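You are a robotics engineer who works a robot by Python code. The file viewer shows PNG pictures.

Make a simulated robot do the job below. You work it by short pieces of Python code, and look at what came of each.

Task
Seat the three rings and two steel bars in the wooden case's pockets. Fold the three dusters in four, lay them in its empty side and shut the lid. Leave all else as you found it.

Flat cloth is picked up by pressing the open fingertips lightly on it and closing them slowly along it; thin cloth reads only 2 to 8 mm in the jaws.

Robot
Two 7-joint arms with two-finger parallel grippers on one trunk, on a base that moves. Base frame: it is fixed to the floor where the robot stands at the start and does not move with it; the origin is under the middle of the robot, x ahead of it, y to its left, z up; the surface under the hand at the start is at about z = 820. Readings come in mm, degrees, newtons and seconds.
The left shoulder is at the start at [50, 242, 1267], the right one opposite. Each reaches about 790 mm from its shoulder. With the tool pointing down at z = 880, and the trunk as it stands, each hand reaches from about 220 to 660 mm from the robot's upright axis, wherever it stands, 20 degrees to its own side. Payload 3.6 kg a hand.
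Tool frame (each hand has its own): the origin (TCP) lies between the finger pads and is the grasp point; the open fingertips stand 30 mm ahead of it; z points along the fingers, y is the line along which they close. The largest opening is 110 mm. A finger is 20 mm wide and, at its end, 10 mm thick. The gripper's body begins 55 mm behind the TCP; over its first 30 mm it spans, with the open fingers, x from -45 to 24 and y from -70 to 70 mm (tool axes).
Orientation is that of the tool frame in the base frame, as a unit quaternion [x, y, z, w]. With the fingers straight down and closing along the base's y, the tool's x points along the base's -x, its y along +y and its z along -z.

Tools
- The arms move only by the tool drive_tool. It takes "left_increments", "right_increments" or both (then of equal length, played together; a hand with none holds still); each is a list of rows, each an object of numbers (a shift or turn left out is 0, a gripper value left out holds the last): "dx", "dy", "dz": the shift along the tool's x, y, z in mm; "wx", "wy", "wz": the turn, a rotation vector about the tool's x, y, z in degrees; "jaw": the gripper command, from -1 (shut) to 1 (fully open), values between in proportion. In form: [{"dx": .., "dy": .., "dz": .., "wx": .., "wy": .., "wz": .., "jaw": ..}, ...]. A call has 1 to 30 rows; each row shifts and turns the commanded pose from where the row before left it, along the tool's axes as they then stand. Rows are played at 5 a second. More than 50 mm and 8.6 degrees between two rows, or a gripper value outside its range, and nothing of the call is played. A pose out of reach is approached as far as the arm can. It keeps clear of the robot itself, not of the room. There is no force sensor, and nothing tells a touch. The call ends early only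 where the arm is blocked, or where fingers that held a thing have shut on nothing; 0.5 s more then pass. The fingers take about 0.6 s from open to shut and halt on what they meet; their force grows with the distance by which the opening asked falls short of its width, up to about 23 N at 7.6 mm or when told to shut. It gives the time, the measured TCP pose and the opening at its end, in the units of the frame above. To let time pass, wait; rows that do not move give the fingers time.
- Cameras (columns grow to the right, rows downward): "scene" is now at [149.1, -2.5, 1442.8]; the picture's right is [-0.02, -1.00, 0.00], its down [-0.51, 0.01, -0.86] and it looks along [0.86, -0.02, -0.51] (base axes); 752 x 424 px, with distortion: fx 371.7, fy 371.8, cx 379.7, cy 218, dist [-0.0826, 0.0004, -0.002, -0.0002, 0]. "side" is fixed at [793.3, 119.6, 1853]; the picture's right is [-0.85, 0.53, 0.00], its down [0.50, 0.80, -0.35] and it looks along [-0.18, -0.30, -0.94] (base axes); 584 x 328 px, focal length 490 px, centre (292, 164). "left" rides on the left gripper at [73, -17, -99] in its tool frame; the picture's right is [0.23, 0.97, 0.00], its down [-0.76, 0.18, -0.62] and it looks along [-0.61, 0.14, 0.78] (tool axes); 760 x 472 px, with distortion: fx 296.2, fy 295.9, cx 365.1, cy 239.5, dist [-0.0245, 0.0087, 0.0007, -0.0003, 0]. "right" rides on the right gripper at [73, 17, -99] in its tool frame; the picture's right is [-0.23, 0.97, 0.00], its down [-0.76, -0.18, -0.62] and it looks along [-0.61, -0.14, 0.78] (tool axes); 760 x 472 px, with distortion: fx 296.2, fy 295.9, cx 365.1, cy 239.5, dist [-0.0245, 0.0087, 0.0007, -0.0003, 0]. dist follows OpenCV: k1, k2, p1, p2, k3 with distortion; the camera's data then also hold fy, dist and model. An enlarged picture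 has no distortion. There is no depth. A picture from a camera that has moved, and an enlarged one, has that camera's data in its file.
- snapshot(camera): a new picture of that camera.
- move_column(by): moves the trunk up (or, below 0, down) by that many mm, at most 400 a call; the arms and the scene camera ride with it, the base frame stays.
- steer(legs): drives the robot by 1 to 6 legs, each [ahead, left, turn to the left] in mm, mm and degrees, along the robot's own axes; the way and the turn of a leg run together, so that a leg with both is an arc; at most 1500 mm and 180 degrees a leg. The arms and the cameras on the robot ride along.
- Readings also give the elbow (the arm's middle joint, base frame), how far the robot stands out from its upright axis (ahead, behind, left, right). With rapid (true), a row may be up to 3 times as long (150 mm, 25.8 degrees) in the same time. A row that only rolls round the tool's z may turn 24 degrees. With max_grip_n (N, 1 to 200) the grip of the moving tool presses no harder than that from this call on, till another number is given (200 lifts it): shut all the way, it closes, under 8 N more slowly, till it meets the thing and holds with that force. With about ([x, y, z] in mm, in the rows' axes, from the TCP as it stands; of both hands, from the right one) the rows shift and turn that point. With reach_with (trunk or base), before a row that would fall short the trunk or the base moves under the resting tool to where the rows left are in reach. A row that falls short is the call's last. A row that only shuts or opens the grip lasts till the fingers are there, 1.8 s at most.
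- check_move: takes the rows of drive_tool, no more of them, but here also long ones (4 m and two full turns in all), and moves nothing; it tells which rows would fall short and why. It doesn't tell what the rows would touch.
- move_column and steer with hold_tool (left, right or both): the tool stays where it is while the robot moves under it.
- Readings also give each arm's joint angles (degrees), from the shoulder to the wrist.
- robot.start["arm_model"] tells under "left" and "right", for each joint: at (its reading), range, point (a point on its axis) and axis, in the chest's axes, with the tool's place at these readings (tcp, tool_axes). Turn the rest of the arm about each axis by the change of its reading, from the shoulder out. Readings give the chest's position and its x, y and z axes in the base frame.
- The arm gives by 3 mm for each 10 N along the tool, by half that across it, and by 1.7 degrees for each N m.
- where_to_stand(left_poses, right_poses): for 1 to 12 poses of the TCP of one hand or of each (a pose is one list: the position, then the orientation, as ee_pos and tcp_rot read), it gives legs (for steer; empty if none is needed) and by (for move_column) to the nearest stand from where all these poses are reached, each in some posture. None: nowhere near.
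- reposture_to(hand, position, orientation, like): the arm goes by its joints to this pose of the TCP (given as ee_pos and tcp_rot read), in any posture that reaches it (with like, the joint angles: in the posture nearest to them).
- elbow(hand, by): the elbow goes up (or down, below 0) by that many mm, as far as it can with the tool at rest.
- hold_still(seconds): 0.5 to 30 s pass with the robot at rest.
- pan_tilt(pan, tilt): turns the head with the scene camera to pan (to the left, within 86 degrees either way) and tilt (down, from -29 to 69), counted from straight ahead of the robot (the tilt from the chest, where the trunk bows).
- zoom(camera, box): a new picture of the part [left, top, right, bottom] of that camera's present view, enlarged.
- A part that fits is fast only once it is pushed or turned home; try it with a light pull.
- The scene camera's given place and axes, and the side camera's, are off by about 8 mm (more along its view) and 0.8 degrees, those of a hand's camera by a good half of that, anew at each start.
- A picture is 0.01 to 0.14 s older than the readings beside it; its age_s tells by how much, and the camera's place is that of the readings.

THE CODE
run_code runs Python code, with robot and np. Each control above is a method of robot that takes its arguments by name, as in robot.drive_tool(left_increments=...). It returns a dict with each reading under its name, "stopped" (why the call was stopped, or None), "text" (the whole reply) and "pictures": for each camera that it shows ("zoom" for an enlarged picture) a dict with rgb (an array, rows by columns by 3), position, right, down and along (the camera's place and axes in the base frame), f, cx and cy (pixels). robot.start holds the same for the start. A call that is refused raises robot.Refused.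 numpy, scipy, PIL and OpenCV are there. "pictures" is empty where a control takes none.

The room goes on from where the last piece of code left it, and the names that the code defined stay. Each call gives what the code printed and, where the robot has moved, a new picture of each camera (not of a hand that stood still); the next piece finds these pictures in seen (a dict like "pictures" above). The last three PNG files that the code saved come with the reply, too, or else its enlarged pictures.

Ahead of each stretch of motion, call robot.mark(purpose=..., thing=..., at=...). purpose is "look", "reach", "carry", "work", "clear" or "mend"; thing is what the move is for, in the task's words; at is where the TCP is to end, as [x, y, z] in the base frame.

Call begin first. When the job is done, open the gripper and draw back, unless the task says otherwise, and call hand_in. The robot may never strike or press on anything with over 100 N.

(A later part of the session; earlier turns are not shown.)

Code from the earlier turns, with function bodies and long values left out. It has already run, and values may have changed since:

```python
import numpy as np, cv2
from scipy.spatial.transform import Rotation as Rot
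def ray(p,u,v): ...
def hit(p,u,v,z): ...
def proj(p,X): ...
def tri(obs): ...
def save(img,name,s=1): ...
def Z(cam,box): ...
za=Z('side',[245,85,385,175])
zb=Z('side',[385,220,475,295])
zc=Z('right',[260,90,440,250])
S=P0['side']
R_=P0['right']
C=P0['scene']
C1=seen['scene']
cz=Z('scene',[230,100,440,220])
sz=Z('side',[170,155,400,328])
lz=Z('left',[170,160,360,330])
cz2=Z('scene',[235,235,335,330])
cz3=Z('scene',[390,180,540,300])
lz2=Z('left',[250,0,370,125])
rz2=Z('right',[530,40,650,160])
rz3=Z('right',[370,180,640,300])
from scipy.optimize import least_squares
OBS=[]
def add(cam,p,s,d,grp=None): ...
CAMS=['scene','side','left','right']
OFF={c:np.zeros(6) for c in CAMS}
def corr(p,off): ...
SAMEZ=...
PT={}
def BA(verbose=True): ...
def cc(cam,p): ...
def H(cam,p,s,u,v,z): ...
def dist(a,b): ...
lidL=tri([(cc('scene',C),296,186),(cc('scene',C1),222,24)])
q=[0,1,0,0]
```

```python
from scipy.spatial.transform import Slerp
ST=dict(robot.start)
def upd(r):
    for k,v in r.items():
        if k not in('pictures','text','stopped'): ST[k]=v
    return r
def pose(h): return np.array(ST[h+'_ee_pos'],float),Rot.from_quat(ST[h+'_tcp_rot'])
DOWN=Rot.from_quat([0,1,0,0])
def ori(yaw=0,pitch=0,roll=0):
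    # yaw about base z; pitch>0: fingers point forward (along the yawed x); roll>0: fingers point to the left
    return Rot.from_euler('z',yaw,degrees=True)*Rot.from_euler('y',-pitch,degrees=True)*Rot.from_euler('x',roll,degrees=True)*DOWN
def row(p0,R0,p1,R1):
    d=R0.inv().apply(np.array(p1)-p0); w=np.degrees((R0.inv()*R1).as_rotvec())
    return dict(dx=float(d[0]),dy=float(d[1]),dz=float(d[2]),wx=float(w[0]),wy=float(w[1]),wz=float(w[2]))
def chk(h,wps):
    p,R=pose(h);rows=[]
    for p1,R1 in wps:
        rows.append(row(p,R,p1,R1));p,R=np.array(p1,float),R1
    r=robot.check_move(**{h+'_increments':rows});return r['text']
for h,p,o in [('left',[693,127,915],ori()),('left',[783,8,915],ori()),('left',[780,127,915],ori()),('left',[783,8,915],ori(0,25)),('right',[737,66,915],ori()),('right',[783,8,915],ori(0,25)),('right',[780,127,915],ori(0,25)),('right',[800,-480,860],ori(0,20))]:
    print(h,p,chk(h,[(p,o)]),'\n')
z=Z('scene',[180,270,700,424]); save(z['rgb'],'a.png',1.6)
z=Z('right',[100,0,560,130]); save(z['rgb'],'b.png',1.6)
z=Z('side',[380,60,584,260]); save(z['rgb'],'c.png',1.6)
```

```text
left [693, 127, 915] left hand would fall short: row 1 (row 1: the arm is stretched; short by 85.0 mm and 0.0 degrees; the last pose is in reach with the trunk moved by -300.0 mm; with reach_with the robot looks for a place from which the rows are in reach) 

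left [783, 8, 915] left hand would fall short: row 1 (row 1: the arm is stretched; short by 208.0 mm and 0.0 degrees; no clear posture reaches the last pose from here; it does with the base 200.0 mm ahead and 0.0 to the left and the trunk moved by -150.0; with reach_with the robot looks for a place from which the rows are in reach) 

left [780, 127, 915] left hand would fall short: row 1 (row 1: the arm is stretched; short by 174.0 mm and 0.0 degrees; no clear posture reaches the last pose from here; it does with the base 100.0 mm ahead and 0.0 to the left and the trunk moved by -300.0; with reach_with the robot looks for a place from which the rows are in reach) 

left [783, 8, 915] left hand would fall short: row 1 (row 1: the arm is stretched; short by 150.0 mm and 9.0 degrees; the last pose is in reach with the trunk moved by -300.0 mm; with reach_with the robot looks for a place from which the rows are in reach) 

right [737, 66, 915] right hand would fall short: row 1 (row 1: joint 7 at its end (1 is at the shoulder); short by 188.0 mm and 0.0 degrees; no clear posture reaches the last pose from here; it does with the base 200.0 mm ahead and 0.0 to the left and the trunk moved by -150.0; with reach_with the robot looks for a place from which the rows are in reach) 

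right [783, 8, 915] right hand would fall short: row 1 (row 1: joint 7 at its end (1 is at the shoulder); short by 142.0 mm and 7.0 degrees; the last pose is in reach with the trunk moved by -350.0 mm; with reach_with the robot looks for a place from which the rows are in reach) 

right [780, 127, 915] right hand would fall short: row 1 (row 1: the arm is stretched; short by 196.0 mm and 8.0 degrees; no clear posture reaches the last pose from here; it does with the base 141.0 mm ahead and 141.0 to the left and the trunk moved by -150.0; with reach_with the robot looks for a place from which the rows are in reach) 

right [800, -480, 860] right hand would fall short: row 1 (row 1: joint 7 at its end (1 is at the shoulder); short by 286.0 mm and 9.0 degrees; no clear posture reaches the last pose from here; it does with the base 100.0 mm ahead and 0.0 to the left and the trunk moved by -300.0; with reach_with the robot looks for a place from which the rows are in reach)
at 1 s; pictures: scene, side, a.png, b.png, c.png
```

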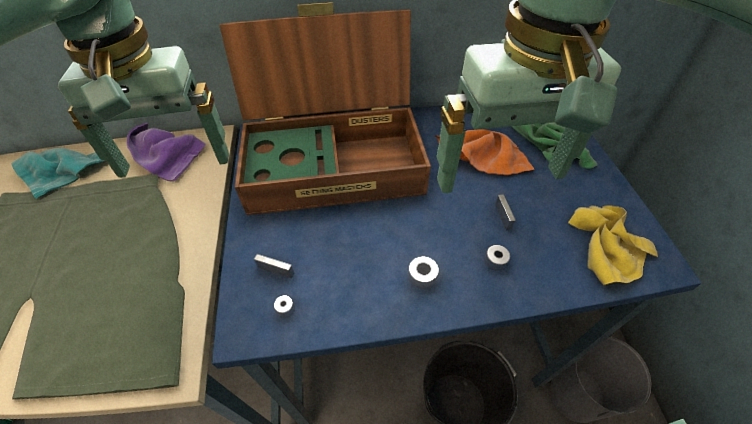

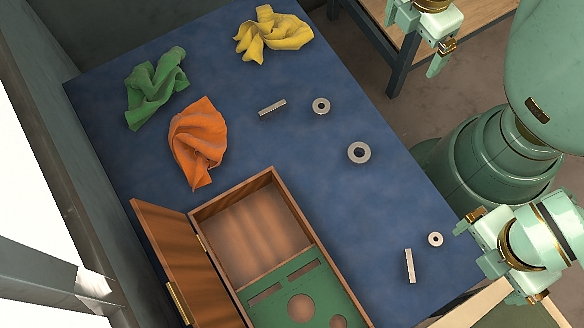

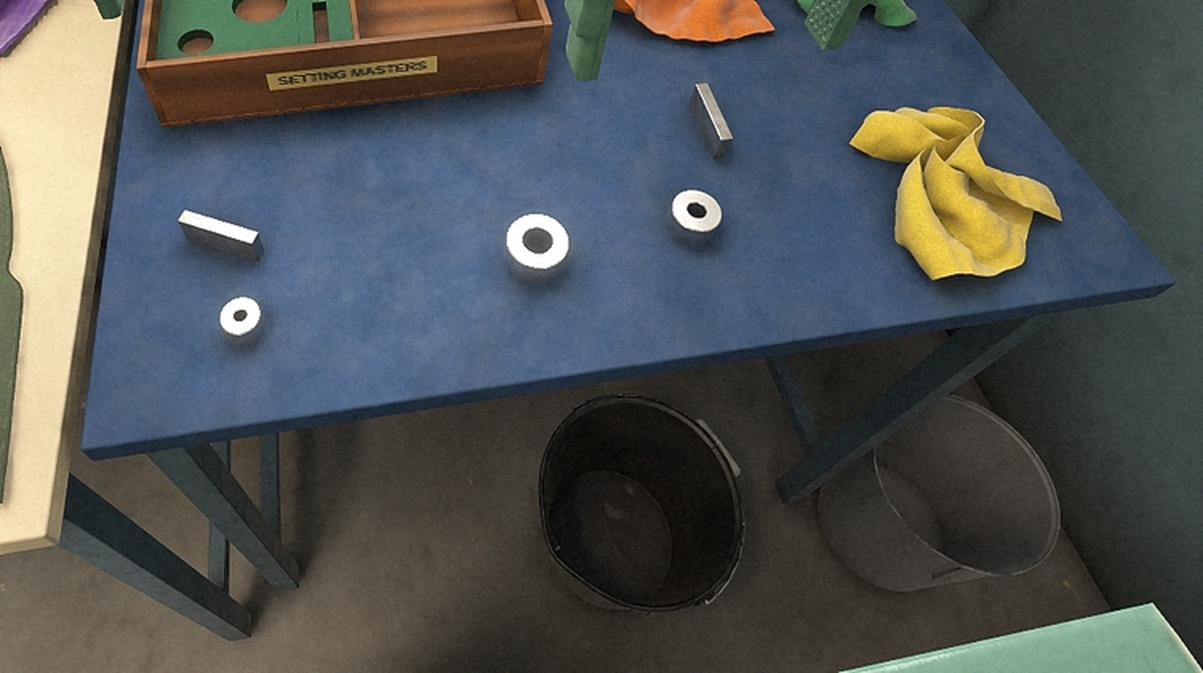

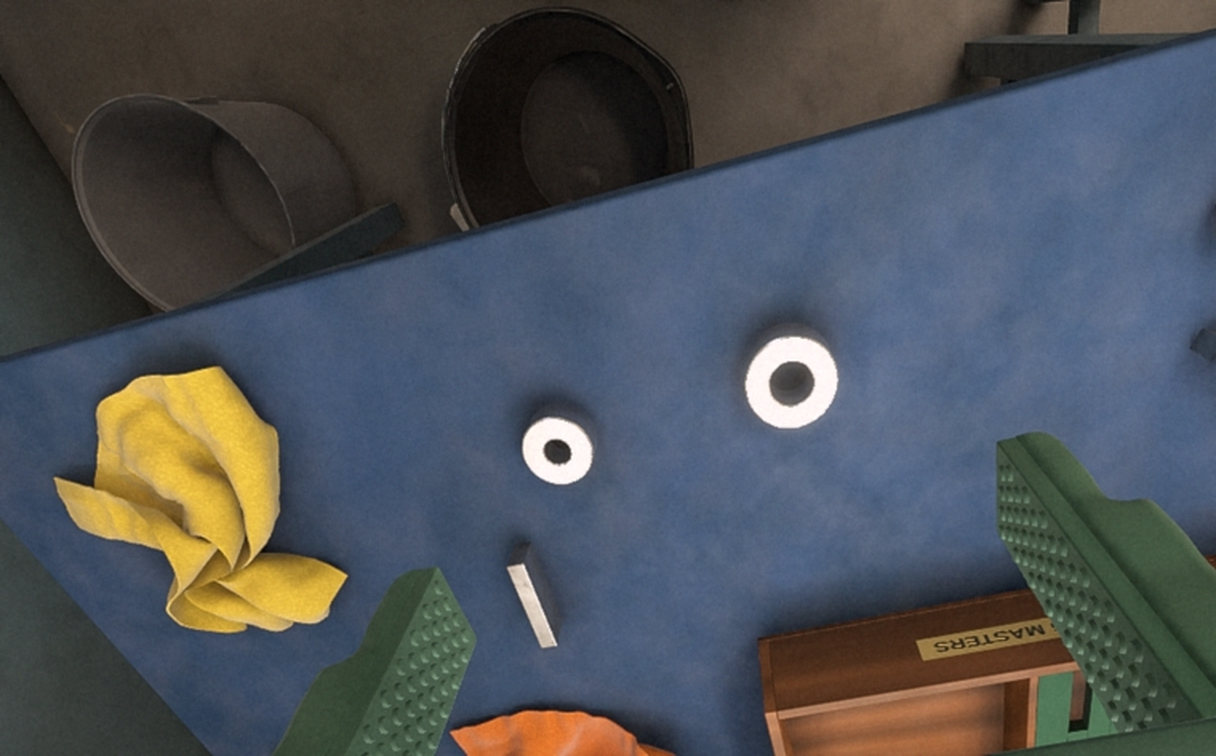

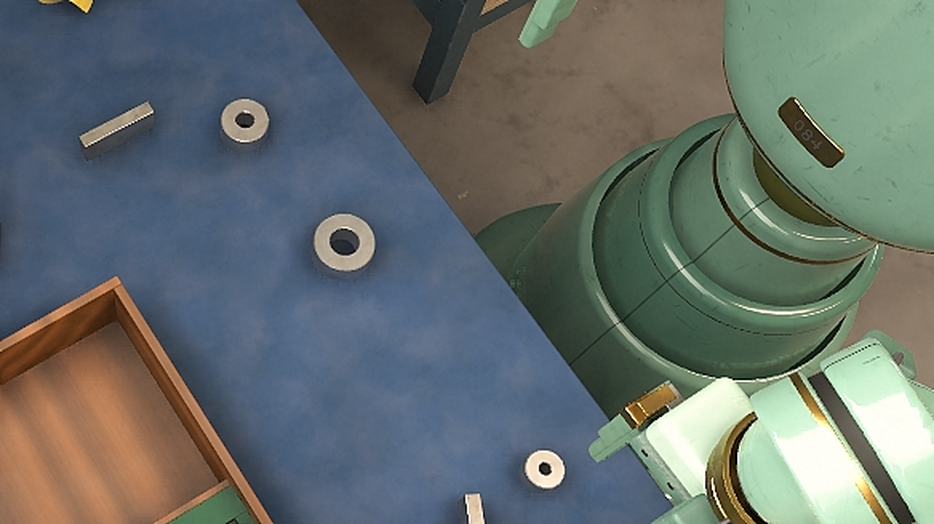

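```python
z=Z('scene',[180,270,700,424]); zr=Z('right',[100,0,560,130])
print('bottom',H('scene',z,1.6,610,535,10),H('right',zr,1.6,596,128,10))
for zz in (200,250,280,320):
    print(zz,H('scene',z,1.6,641,502,zz),H('right',zr,1.6,567,135,zz), dist(H('scene',z,1.6,538,502,zz),H('scene',z,1.6,745,502,zz))/2)
print('legs',H('scene',z,1.6,298,586,0),H('scene',z,1.6,251,637,0),H('scene',z,1.6,785,502,0))
print('lefttable corner',H('scene',z,1.6,48,540,823))
z3=Z('side',[380,60,584,260])
for zz in(150,250,350): print(zz,H('side',z3,1.6,490,222,zz),H('side',z3,1.6,555,204,zz))
q=[0,1,0,0]
def Q(R): return [float(a) for a in R.as_quat()]
tests=[dict(left_poses=[[783,8,915]+q,[780,126,915]+q,[737,66,915]+q]),
dict(left_poses=[[783,8,915]+q,[780,126,915]+q,[457,-291,865]+q]),
dict(left_poses=[[693,127,915]+q,[423,95,865]+q],right_poses=[[737,66,915]+Q(ori(30)),[457,-291,865]+q,[780,126,915]+Q(ori(30)),[556,-344,870]+q]),
]
for kw in tests: print(robot.where_to_stand(**kw)['text'])
```

```text
bottom [ 365.5 -331.3   10. ] [ 345.1 -321.2   10. ]
200 [ 368.  -345.2  200. ] [ 335.6 -332.9  200. ] 148.9077474253016
250 [ 358.2 -331.6  250. ] [ 333.6 -325.1  250. ] 142.7393865834321
280 [ 352.4 -323.4  280. ] [ 332.4 -320.4  280. ] 139.03837007831035
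320 [ 344.6 -312.6  320. ] [ 330.8 -314.2  320. ] 134.10368140481475
legs [377.9 173.2   0. ] [321.4 247.    0. ] [ 367.2 -638.     0. ]
lefttable corner [289.5 227.3 823. ]
150 [  16.2 -252.3  150. ] [ -80.7 -225.5  150. ]
250 [  61.8 -230.4  250. ] [ -29.5 -205.2  250. ]
350 [ 107.3 -208.5  350. ] [  21.7 -184.9  350. ]
legs: [[75.0, 0.0, 0.0], [0.0, 0.0, -30.0]]
by: -300.0
legs: [[75.0, 0.0, 0.0], [0.0, 0.0, -30.0]]
by: -300.0
legs: None
by: None
at 1 s; pictures: scene, side, 034_zoom.png, 035_zoom.png, 036_zoom.png
```

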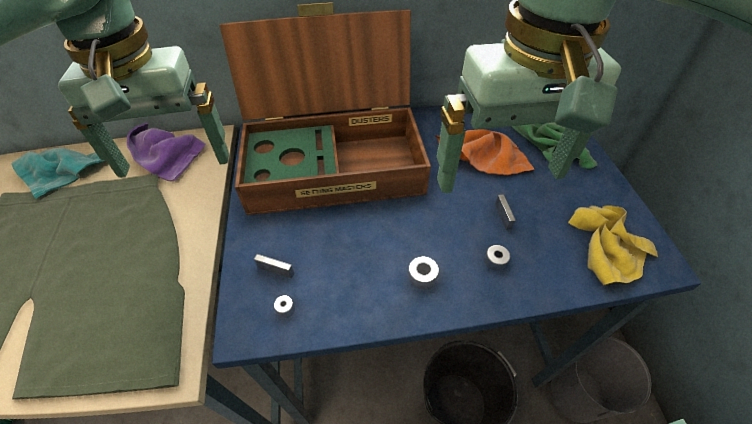

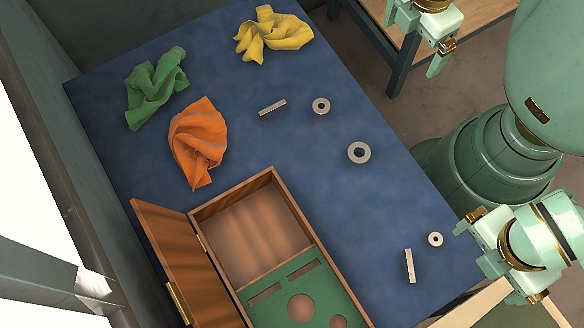

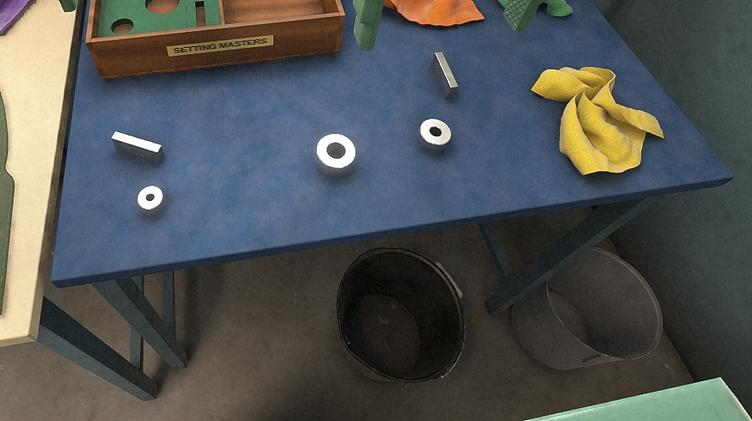

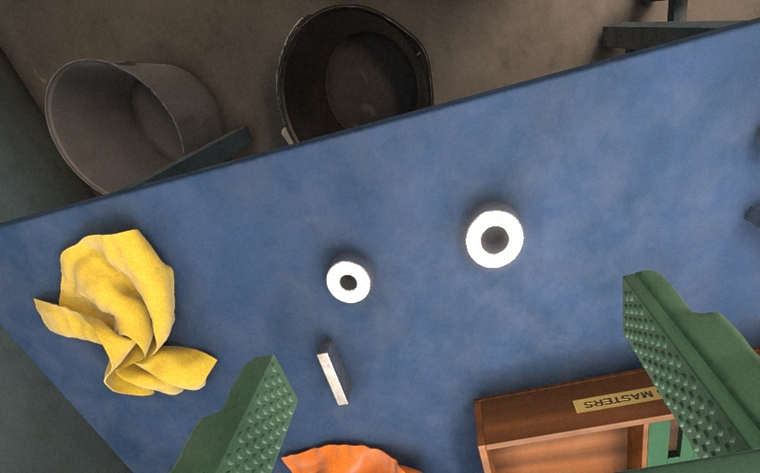

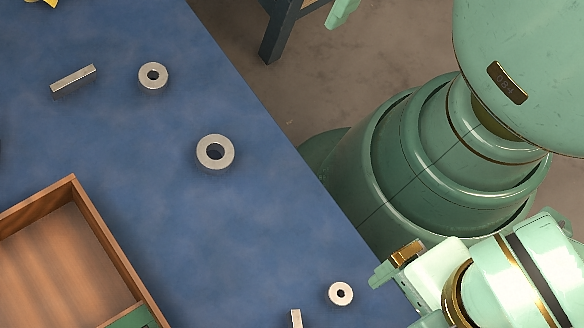

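```python
AM=robot.start['arm_model']
def rodr(a,t):
    K=np.array([[0,-a[2],a[1]],[a[2],0,-a[0]],[-a[1],a[0],0]]);return np.eye(3)+np.sin(t)*K+(1-np.cos(t))*K@K
def fk_chest(h,q):
    m=AM[h];R=np.eye(3);t=np.zeros(3);pts=[];axs=[]
    for i in range(7):
        a=np.array(m['axis'][i]);a=a/np.linalg.norm(a);p=np.array(m['point'][i])
        pts.append(R@p+t);axs.append(R@a)
        Ri=rodr(a,np.radians(q[i]-m['at'][i]));ti=p-Ri@p
        t=R@ti+t;R=R@Ri
    T=Rot.from_matrix(np.array(m['tool_axes']).T).as_matrix()
    return R@np.array(m['tcp'])+t,R@T,np.array(pts),np.array(axs)
def chest_now(): return np.array(ST['chest position']),Rot.from_matrix(np.array(ST['chest axes']).T).as_matrix()
def chest_at(x,y,hd,cx,cz,pitch):
    Rz=Rot.from_euler('z',hd,degrees=True).as_matrix()
    return np.array([x,y,0])+Rz@np.array([cx,0,cz]),Rz@Rot.from_euler('y',pitch,degrees=True).as_matrix()
def ik(h,p,R,ch=None,q0=None,it=80):
    cp,cR=ch or chest_now()
    pt=cR.T@(np.array(p,float)-cp);Rt=cR.T@R.as_matrix()
    q=np.array(q0 if q0 is not None else ST[h+'_joint angles'],float);rg=np.array(AM[h]['range'])
    for _ in range(it):
        t,T,pts,axs=fk_chest(h,q)
        e=np.concatenate([(pt-t)/200,Rot.from_matrix(Rt@T.T).as_rotvec()])
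        if np.linalg.norm(e)<1e-4:break
        J=np.concatenate([np.cross(axs,t-pts).T/200,axs.T])
        n=np.linalg.norm(e)
        if n>.3:e=e*.3/n
        w=np.ones(7)
        for k in range(2):
            Jw=J*w;dq=np.degrees(w*(Jw.T@np.linalg.solve(Jw@Jw.T+1e-3*np.eye(6),e)))
            bad=((q+dq)<rg[:,0]+2)|((q+dq)>rg[:,1]-2)
            if not bad.any():break
            w[bad]=0.02
        q=np.clip(q+dq,rg[:,0]+2,rg[:,1]-2)
    t,T,pts,axs=fk_chest(h,q)
    return q,float(np.linalg.norm(pt-t)),float(np.degrees(Rot.from_matrix(Rt@T.T).magnitude())),cp+cR@pts[3]
seq=[('B pick',[449,-149,866],ori(-10,10)),('B put',[737,66,914],ori(0,10)),('A pick',[457,-291,865],ori(-40,15)),('A put',[780,126,914],ori(50,15)),('A put-',[780,126,914],ori(-55,10)),
('R pick',[556,-344,868],ori(-2,10)),('far',[783,8,915],ori(0,10)),('L pick',[503,111,868],ori(62,10)),('near',[695,8,915],ori(0,10)),('C pick',[423,95,865],ori(-30,0)),('C put',[693,127,914],ori(-45,0))]
for st in [(60,10,-30,45,1118,7),(60,0,-35,45,1118,7),(60,0,-25,75,1050,12)]:
    ch=chest_at(*st);q=None;print(st)
    for n,p,R in seq:
        q,e,er,el=ik('left',p,R,ch,q);print('  ',n,q,round(e,1),round(er,1),el)
```

```text
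(60, 10, -30, 45, 1118, 7)
   B pick [  95.9   21.5 -100.7  112.7  106.7 -101.2  144.3] 0.0 0.0 [ 540.7  113.  1105. ]
   B put [ 95.9  55.8 -91.   84.6 111.6 -99.7  90.1] 0.0 0.0 [ 529.9  297.1 1111.4]
   A pick [ 90.4   2.4 -94.3  83.3  98.7 -96.1 102.5] 0.0 0.0 [ 497.4   17.9 1077.9]
   A put [ 101.1   52.8 -100.5   71.3  112.5 -104.2  132. ] 0.0 0.0 [ 535.   282.  1125.6]
   A put- [ 92.   59.5 -84.8  69.7 119.1 -96.3  14. ] 0.0 0.0 [ 521.8  316.  1102.5]
   R pick [ 90.2 -21.  -89.9  21.4 105.3 -97.3 101.4] 3.1 0.7 [ 408.5  -72.6 1082.6]
   far [  90.9   40.3  -81.    62.2  108.4 -104.1   84.2] 0.0 0.0 [ 547.8  215.  1093.4]
   L pick [ 133.3   63.4 -145.   131.6  111.   -81.6  170. ] 13.5 9.0 [ 492.3  353.  1188.2]
   near [ 118.2   45.8 -124.3   91.2  118.1  -80.7   94.9] 0.0 0.0 [ 534.5  254.1 1185.7]
   C pick [ 129.4   59.2 -143.9  142.   103.5  -74.    98.8] 26.7 3.3 [ 504.5  331.7 1189.7]
   C put [ 128.3   59.4 -136.7   91.5  130.1  -84.5   32.6] 0.0 0.0 [ 505.4  330.4 1189.1]
(60, 0, -35, 45, 1118, 7)
   B pick [  96.5   29.5 -101.8  119.8  106.  -101.5  148.7] 0.0 0.0 [ 559.   102.8 1107.6]
   B put [ 97.2  66.4 -93.   90.9 111.6 -98.8  90.5] 0.0 0.0 [ 532.7  299.  1114.9]
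   A pick [ 91.7  11.  -95.9  92.4  98.9 -96.2 108.2] 0.0 0.0 [ 523.1    8.5 1084.4]
   A put [ 102.9   63.6 -102.2   78.2  112.  -104.4  133.2] 0.0 0.0 [ 538.6  285.7 1126.6]
   A put- [ 94.8  70.2 -89.7  75.6 120.4 -93.8  13.2] 0.0 0.0 [ 522.9  317.3 1110.9]
   R pick [  95.    -5.1 -101.7   45.6  115.3  -95.1  113.8] 0.0 0.0 [ 471.1  -61.5 1099.5]
   far [100.5  51.8 -98.6  71.2 114.3 -95.   83.9] 0.0 0.0 [ 558.2  223.7 1124.6]
   L pick [ 135.6   83.1 -145.   136.4  108.7  -94.7  170. ] 15.9 10.5 [ 474.4  380.6 1130.8]
   near [ 123.    55.9 -128.5   97.8  115.8  -81.7   96.9] 0.0 0.0 [ 541.3  258.  1184.4]
   C pick [ 129.7   75.  -143.9  142.   107.   -85.3   96.7] 42.7 6.0 [ 499.   350.2 1148.5]
   C put [ 132.6   72.  -136.7   96.5  126.3  -91.5   36.3] 0.0 0.0 [ 504.9  338.2 1165.9]
(60, 0, -25, 75, 1050, 12)
   B pick [ 110.6   17.5  -97.   116.9  119.1 -104.5  147.3] 0.0 0.0 [ 550.2  111.1 1088.7]
   B put [ 107.6   52.8  -88.3   87.6  120.7 -111.3   95.7] 0.0 0.0 [ 536.   299.4 1067.7]
   A pick [ 102.5   -1.4  -90.2   88.4  108.6 -103.9  107.9] 0.0 0.0 [ 513.7   14.3 1049. ]
   A put [ 115.    50.  -101.7   75.   121.1 -113.6  136.1] 0.0 0.0 [ 538.1  287.2 1090.5]
   A put- [ 103.1   56.6  -81.2   72.9  125.2 -109.2   21.5] 0.0 0.0 [ 528.   318.3 1054.6]
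   R pick [ 106.1  -20.9  -98.5   34.3  122.9 -103.2  110.6] 0.0 0.0 [ 443.3  -64.6 1062.1]
   far [ 110.3   37.9  -94.4   66.5  121.2 -105.8   86.9] 0.0 0.0 [ 555.7  221.7 1082.4]
   L pick [ 152.9   57.3 -145.   136.3  125.2  -85.9  170. ] 13.2 7.8 [ 475.6  352.6 1173. ]
   near [ 130.9   42.9 -121.8   94.   126.8  -88.8   96.5] 0.0 0.0 [ 530.8  261.4 1151.4]
   C pick [ 151.9   54.1 -143.4  142.   126.3  -76.3   89.7] 42.8 5.1 [ 480.9  337.9 1182.1]
   C put [ 142.5   55.4 -137.    93.9  139.   -92.6   34.6] 0.0 0.0 [ 497.   333.7 1155.8]
at 1 s; pictures: none, as the robot has not moved
```

```python
robot.mark(purpose='reach',thing='small ring and large ring',at=[487,172,942])
r=upd(robot.move_column(by=-200));print(r['text'])
```

```text
clock: 4.2
left_ee_pos: [487.0, 171.4, 942.5]
left_tcp_rot: [-0.002, 1.0, 0.003, 0.001]
left_gripper_width: 109.9
left_joint angles: [125.7, 41.9, -101.2, 112.7, 137.2, -105.0, 102.2]
left_elbow: [356.0, 428.9, 1142.9]
right_ee_pos: [364.6, -183.4, 973.8]
right_tcp_rot: [-0.003, 1.0, -0.002, -0.003]
right_gripper_width: 109.9
right_joint angles: [120.5, 51.2, -81.8, 137.3, -109.3, 118.9, -132.6]
right_elbow: [327.1, -466.9, 1123.1]
trunk travel left (down, up): [-182.0, 581.0]
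robot x, y, heading: [-0.3, 1.3, 0.3]
stands out: [540.0, 270.0, 500.0, 530.0]
chest position: [99.0, -0.1, 1068.3]
chest axes: [[0.9618, 0.0, -0.2737], [0.0, 1.0, 0.0], [0.2737, 0.0, 0.9618]]
head pan, tilt: [-10.1, 52.0]
at 4 s; pictures: scene, right, left, side
```

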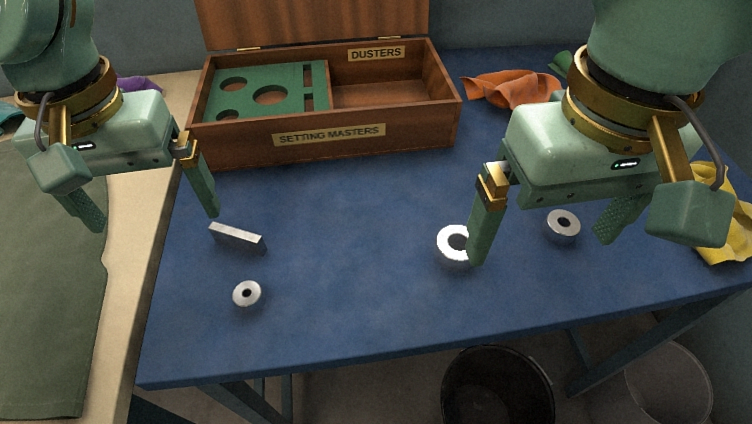

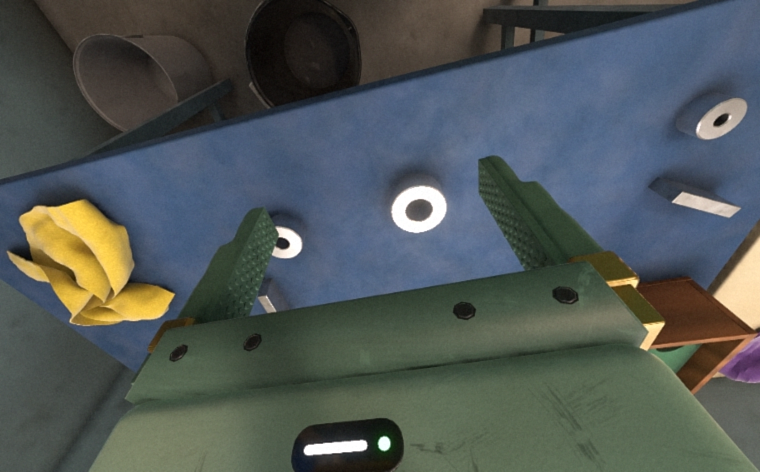

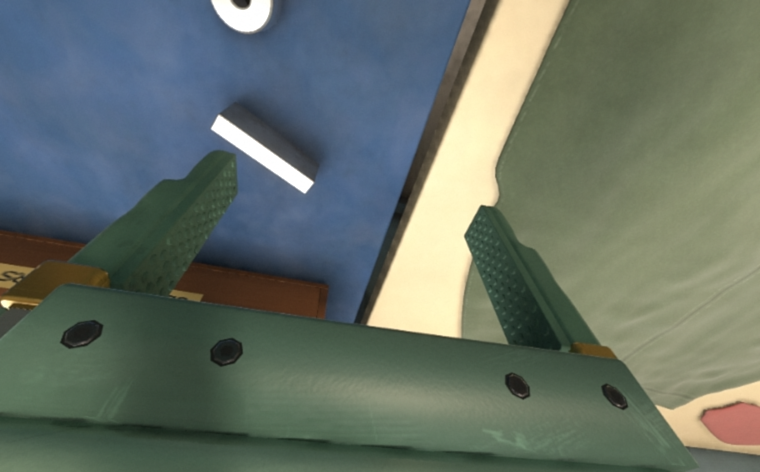

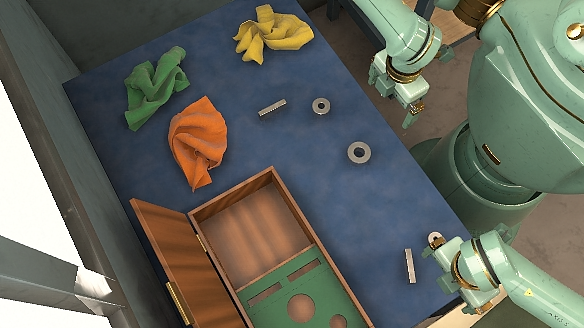

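```python
f1=Z('left',[150,135,290,235]);f2=Z('left',[440,190,580,290])
def toolpt(h,pt):
    p,R=pose(h);return p+R.apply(pt)
def overlay(p,pts,name,s=1.5,col=(255,0,0)):
    im=cv2.resize(p['rgb'],None,fx=s,fy=s,interpolation=cv2.INTER_CUBIC)
    for u,v in proj(p,pts):
        cv2.drawMarker(im,(int(round((u+.5)*s-.5)),int(round((v+.5)*s-.5))),col,cv2.MARKER_CROSS,10,1)
    save(im,name)
pts=[toolpt('left',[x,y,z]) for x in(-10,10) for y in(-65,-55,55,65) for z in(30,0)]
overlay(f1,pts,'a.png');overlay(f2,pts,'b.png')
f3=Z('scene',[150,120,260,230]);overlay(cc('scene',f3),pts,'c.png')
```

```text
at 4 s; pictures: a.png, b.png, c.png
```

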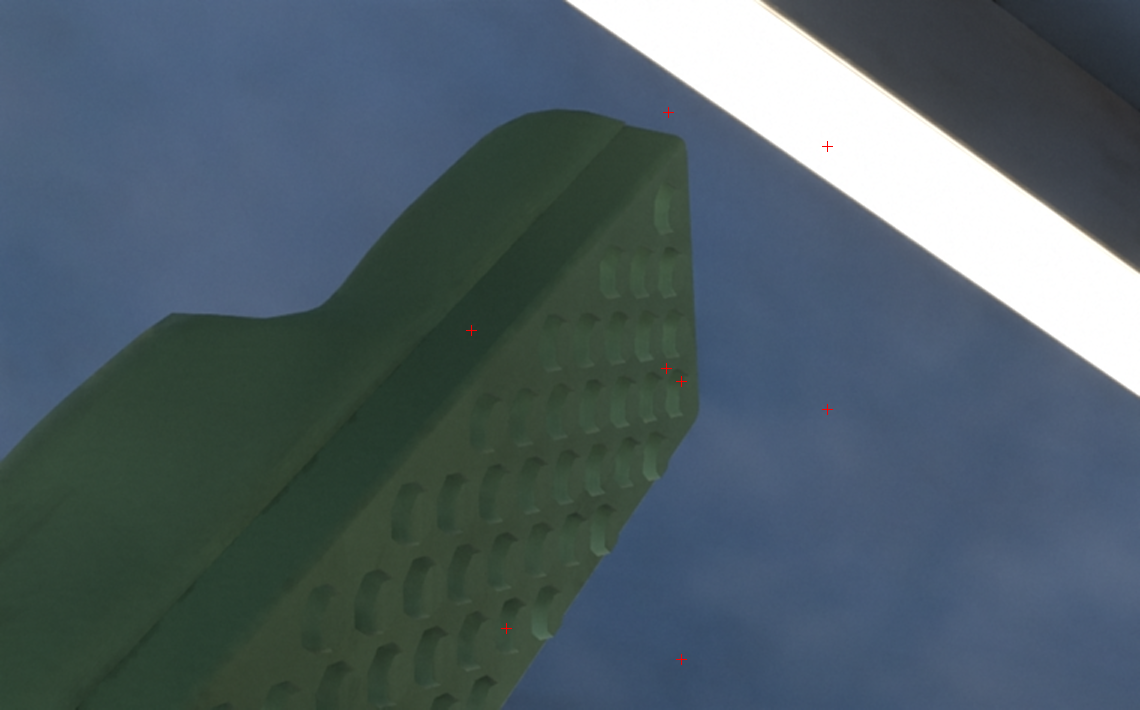

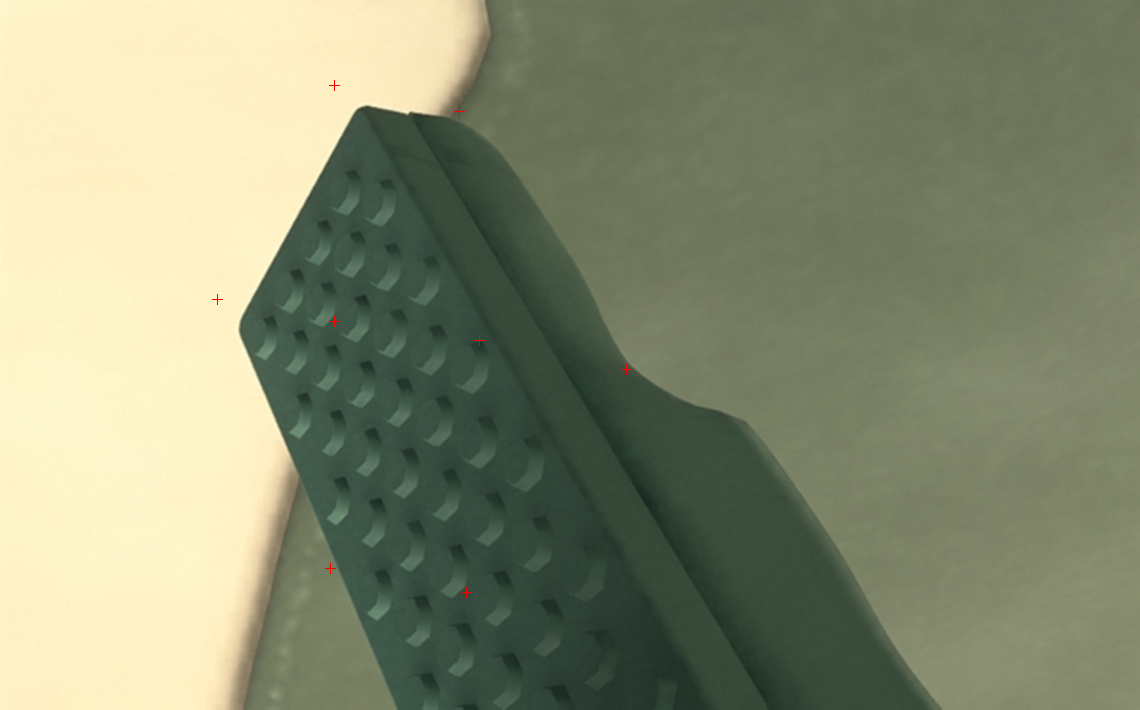

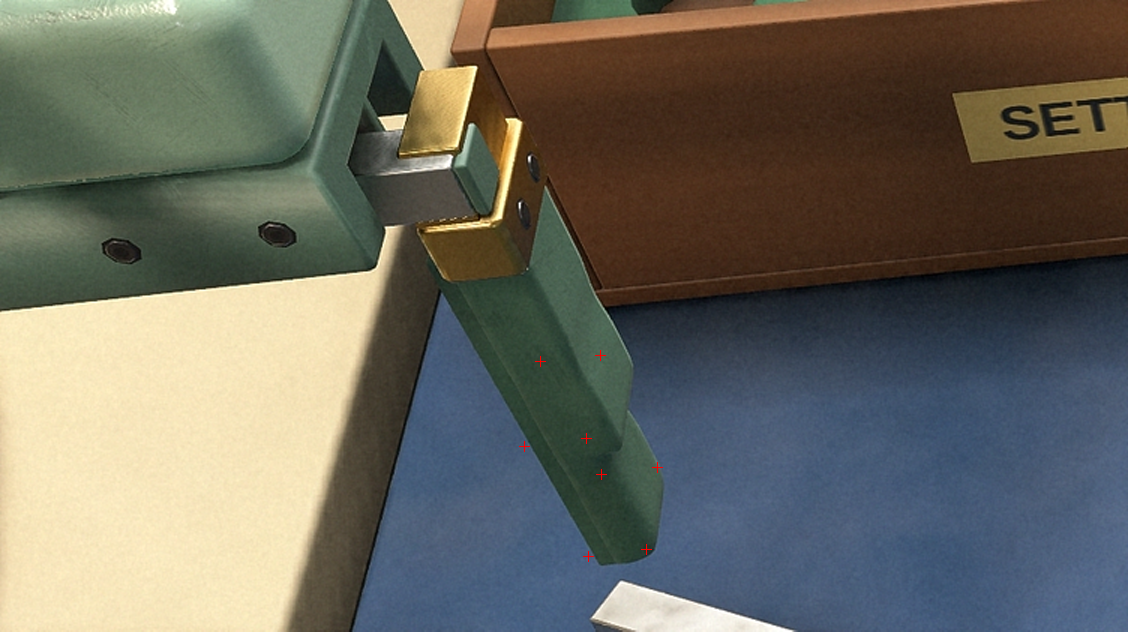

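```python
g1=Z('right',[180,190,320,290]);g2=Z('right',[440,135,580,235])
pts=[toolpt('right',[x,y,z]) for x in(-10,10) for y in(-55,55) for z in(30,)]
overlay(g1,pts,'a.png');overlay(g2,pts,'b.png')
lz3=Z('left',[150,0,400,205]);save(lz3['rgb'],'c.png',1.5)
```

```text
at 4 s; pictures: a.png, b.png, c.png
```

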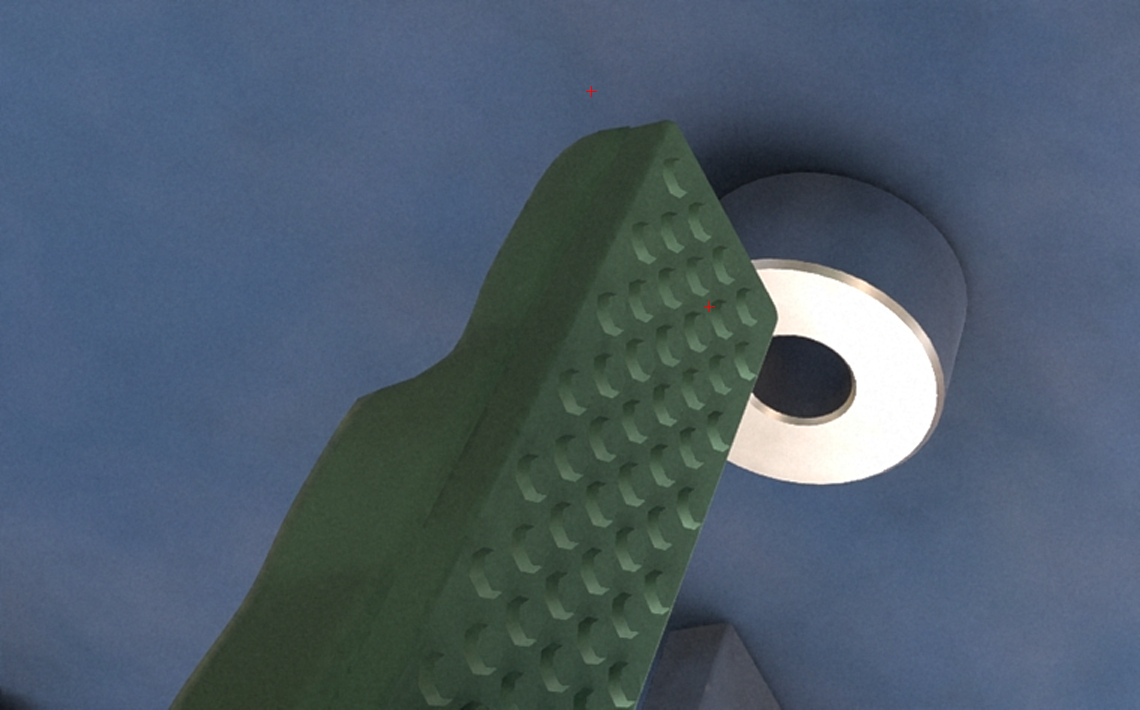

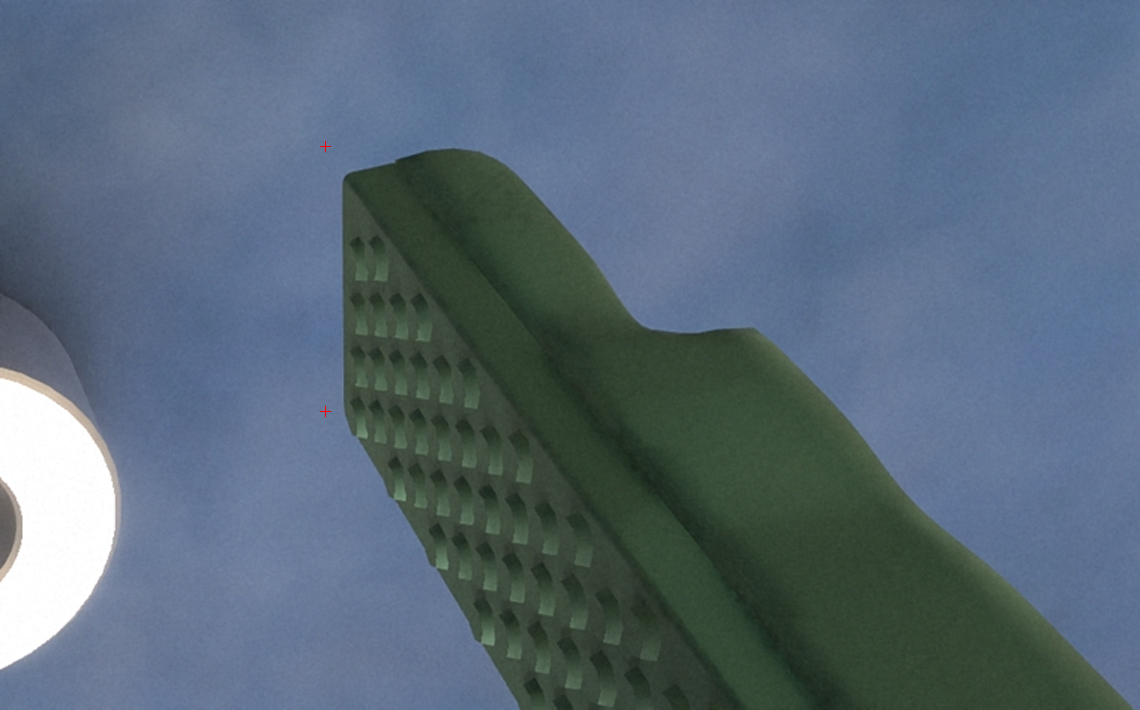

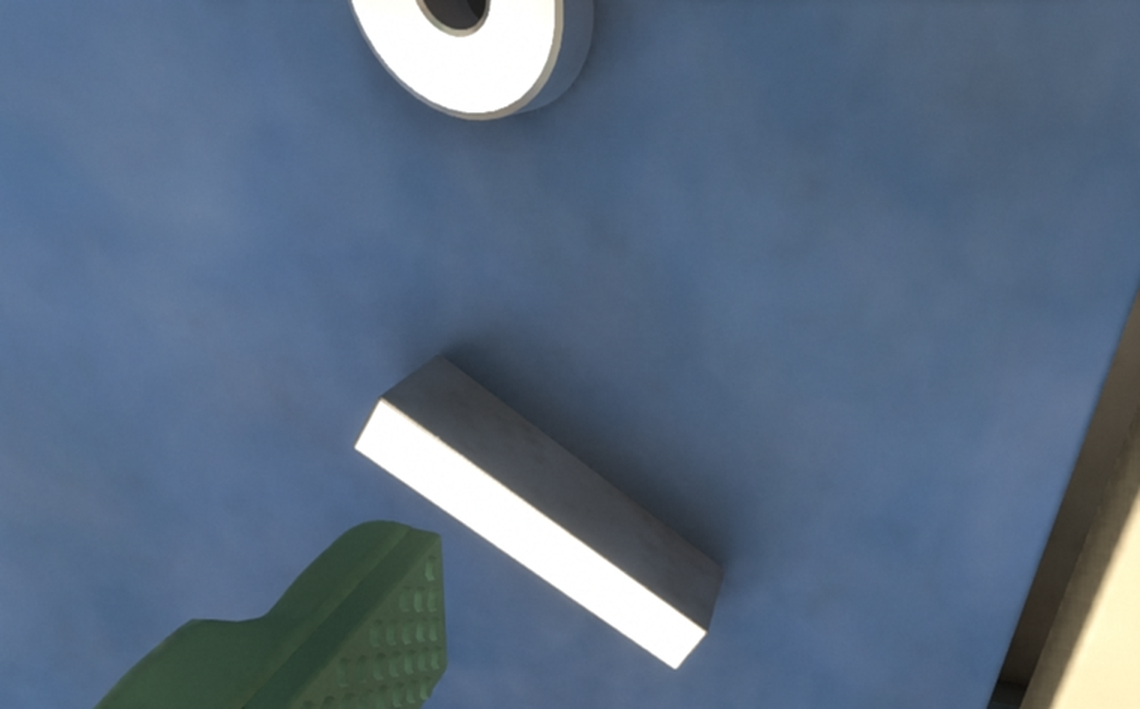

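```python
rz4=Z('right',[240,160,480,310]);save(rz4['rgb'],'a.png',1.5)
rz5=Z('right',[560,80,760,350]);save(rz5['rgb'],'b.png',1.5)
cz4=Z('scene',[170,30,480,200]);save(cz4['rgb'],'c.png',1.6)
```

```text
at 4 s; pictures: a.png, b.png, c.png
```

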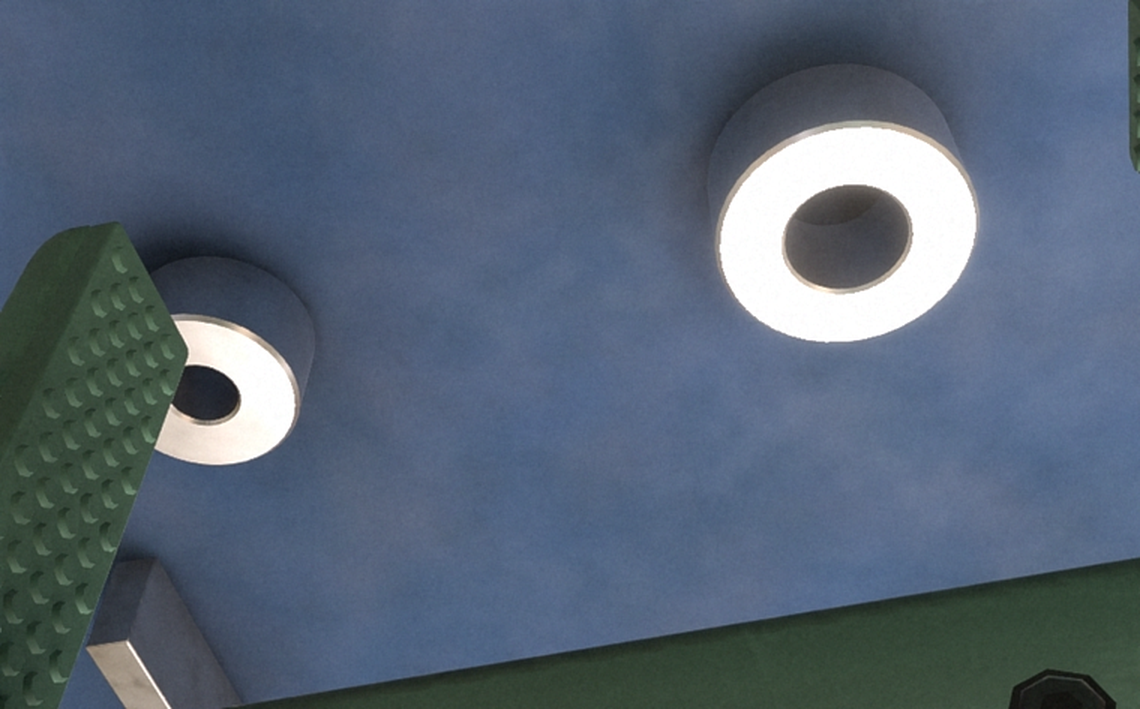

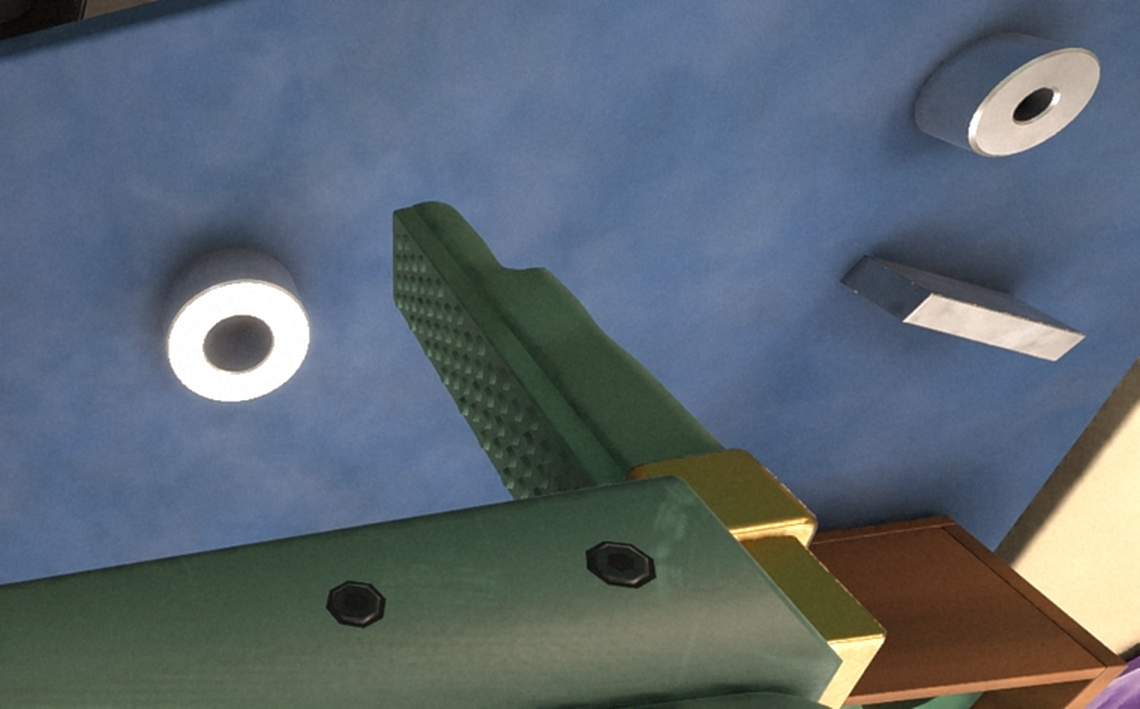

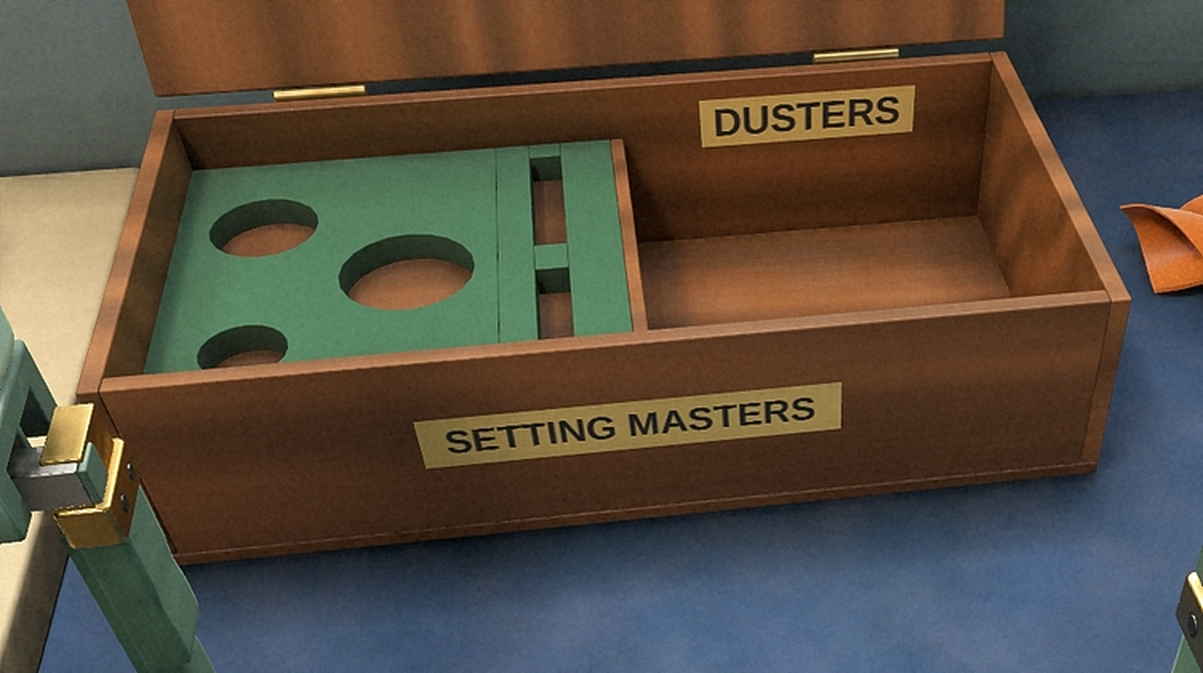

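```python
FIX=[]
def addfix(cam,p,s,d):
    meta={k:v for k,v in p.items() if k!='rgb'}
    for tp,(u,v) in d.items(): FIX.append((cam,meta,toolpt(cam,tp),(u+.5)/s-.5,(v+.5)/s-.5))
addfix('left',f1,1.5,{(10,-55,30):(686,136),(-10,-55,30):(699,413)})
addfix('left',f2,1.5,{(10,55,30):(361,103),(-10,55,30):(239,328)})
addfix('right',g1,1.5,{(10,-55,30):(674,118),(-10,-55,30):(779,318)})
addfix('right',g2,1.5,{(10,55,30):(343,174),(-10,55,30):(345,414)})
OBS=[(c,p,n,u,v,({'left':'L0','right':'R0'}.get(c))) for c,p,n,u,v,g in OBS]
add('left',lz3,1.5,dict(LD=(381,398),LC=(354,447),LB=(676,669),LA=(708,632),LDb=(441,354)),'L1')
add('right',rz4,1.5,dict(gB=(848,239),RA=(128,641),RD=(87,648),RAb=(155,558)),'R1')
add('right',rz5,1.5,dict(gC=(1036,104),LD=(933,293),LC=(902,321),LB=(1055,361),LA=(1086,336),LDb=(866,255),bFL=(946,516),rFL=(1127,666)),'R1')
add('scene',cz4,1.6,dict(rFL=(77,394),rFR=(1131,300),rBR=(1005,52),rBL=(158,111),bFR=(1096,472),pB=(406.5,271),pA=(264.5,227),sfBL=(529,158),sfBR=(561,156),sfFL=(534,245),sfFR=(567,243),snBL=(536,269),snBR=(569,267),flBR=(977,215)),'C2')
GOFF={}
def BA(verbose=True,show=None):
    names=sorted({o[2] for o in OBS})
    grps=sorted({o[5] for o in OBS if o[5]})
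    X0=[]
    for n in names:
        ob=[(o[1],o[3],o[4]) for o in OBS if o[2]==n]
        X0.append(PT[n] if n in PT else (tri(ob)[0] if len(ob)>1 else hit(*ob[0],840)))
    x0=np.concatenate([np.concatenate([OFF[c] for c in CAMS]),np.ravel(X0)]+[GOFF.get(g,np.zeros(6)) for g in grps])
    idx={n:i for i,n in enumerate(names)}
    n3=3*len(names)
    blocks={}
    for k,o in enumerate(OBS): blocks.setdefault(id(o[1]),[]).append(o)
    order=[o for b in blocks.values() for o in b]
    def f(x):
        off={c:x[6*i:6*i+6] for i,c in enumerate(CAMS)}
        X=x[24:24+n3].reshape(-1,3);G=x[24+n3:].reshape(-1,6);r=[]
        for b in blocks.values():
            cam,p,_,_,_,g=b[0]
            q=corr(p,off[cam]+(G[grps.index(g)] if g else 0))
            r+=list((proj(q,X[[idx[o[2]] for o in b]])-[[o[3],o[4]] for o in b]).ravel())
        for cam,p,X_,u,v in FIX: r+=list((proj(corr(p,off[cam]),X_)[0]-[u,v])/3)
        for c in CAMS:
            s=[5,5,8,.5,.5,.5] if c in('scene','side') else [3,3,5,.35,.35,.35]
            r+=list(off[c]/s)
        for g in G: r+=list(g/[2,2,2,.2,.2,.2])
        for g in SAMEZ:
            z=np.array([X[idx[n],2] for n in g if n in idx]); r+=list((z-z.mean())/0.3)
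        return np.array(r)
    s=least_squares(f,x0,loss='soft_l1')
    for i,c in enumerate(CAMS): OFF[c]=s.x[6*i:6*i+6]
    for n in names: PT[n]=s.x[24:24+n3].reshape(-1,3)[idx[n]]
    for g,v in zip(grps,s.x[24+n3:].reshape(-1,6)): GOFF[g]=v
    res=s.fun[:2*len(OBS)].reshape(-1,2)
    if verbose:
        print('rms',np.sqrt((res**2).mean()),'fix',s.fun[2*len(OBS):2*len(OBS)+2*len(FIX)]*3)
        for o,e in zip(order,res):
            if np.linalg.norm(e)>2: print('  ',o[0],o[2],o[5],e)
        for c in CAMS: print(c,np.round(OFF[c],2).tolist())
        for g in grps: print(g,np.round(GOFF[g],2).tolist())
        for n in (show or names): print(n,PT[n])
BA()
```

```text
rms 0.3775836962920248 fix [ 0.6 -2.8  0.8  6.5  0.9 -2.4 -3.3  2.9 -2.2 -1.1  2.4  2.3 -0.5 -6.7
 -0.1  1.9]
scene [1.5, 0.92, -0.66, 0.68, -0.04, -0.42]
side [-0.91, 0.43, -11.35, 0.4, -0.18, 0.03]
left [3.53, -2.54, 13.45, 0.14, -0.14, 0.15]
right [-3.24, -0.49, -5.89, -0.04, -0.25, 0.85]
C2 [-0.28, 0.77, 0.39, -0.01, 0.0, -0.01]
L0 [-0.64, -1.9, -1.82, 0.1, -0.06, 0.02]
L1 [0.57, -4.03, -0.29, 0.05, 0.01, 0.01]
R0 [0.69, 2.48, 0.65, -0.04, -0.05, 0.12]
R1 [1.2, 1.29, 1.05, -0.03, 0.04, 0.12]
LA [517.1 145.4 842.8]
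LB [527.  140.1 842.9]
LC [494.3  78.6 842.9]
LD [484.3  84.  842.9]
LDb [484.1  84.6 813.6]
RA [ 523.9 -344.6  842.5]
RAb [ 523.6 -344.6  813.7]
RB [ 593.3 -347.   842.6]
RC [ 592.7 -358.2  842.6]
RD [ 523.4 -355.7  842.6]
bFL [649.3 173.7 813.9]
bFR [ 643.5 -209.   813.8]
flBR [ 833.4 -203.2  821.8]
flFR [ 649.8 -201.2  821.8]
gA [ 457.5 -297.   836.5]
gB [ 450.  -152.4  838.7]
gC [424.5  95.8 835. ]
pA [786.9 126.5 874.9]
pB [743.6  66.  874.9]
pC [698.7 127.8 874.9]
rBL [848.7 169.7 898.4]
rBR [ 841.9 -211.5  898.5]
rFL [648.2 172.5 898.5]
rFR [ 642.1 -208.3  898.5]
sfBL [826.6  12.4 874.8]
sfBR [826.2  -1.2 874.8]
sfFL [754.5  13.5 874.9]
sfFR [754.1  -0.1 874.9]
snBL [736.4  13.5 874.9]
snBR [735.9   0.  874.9]
snFL [665.1  13.9 874.9]
snFR [663.7   1.1 874.9]
at 4 s; pictures: none, as the robot has not moved
```

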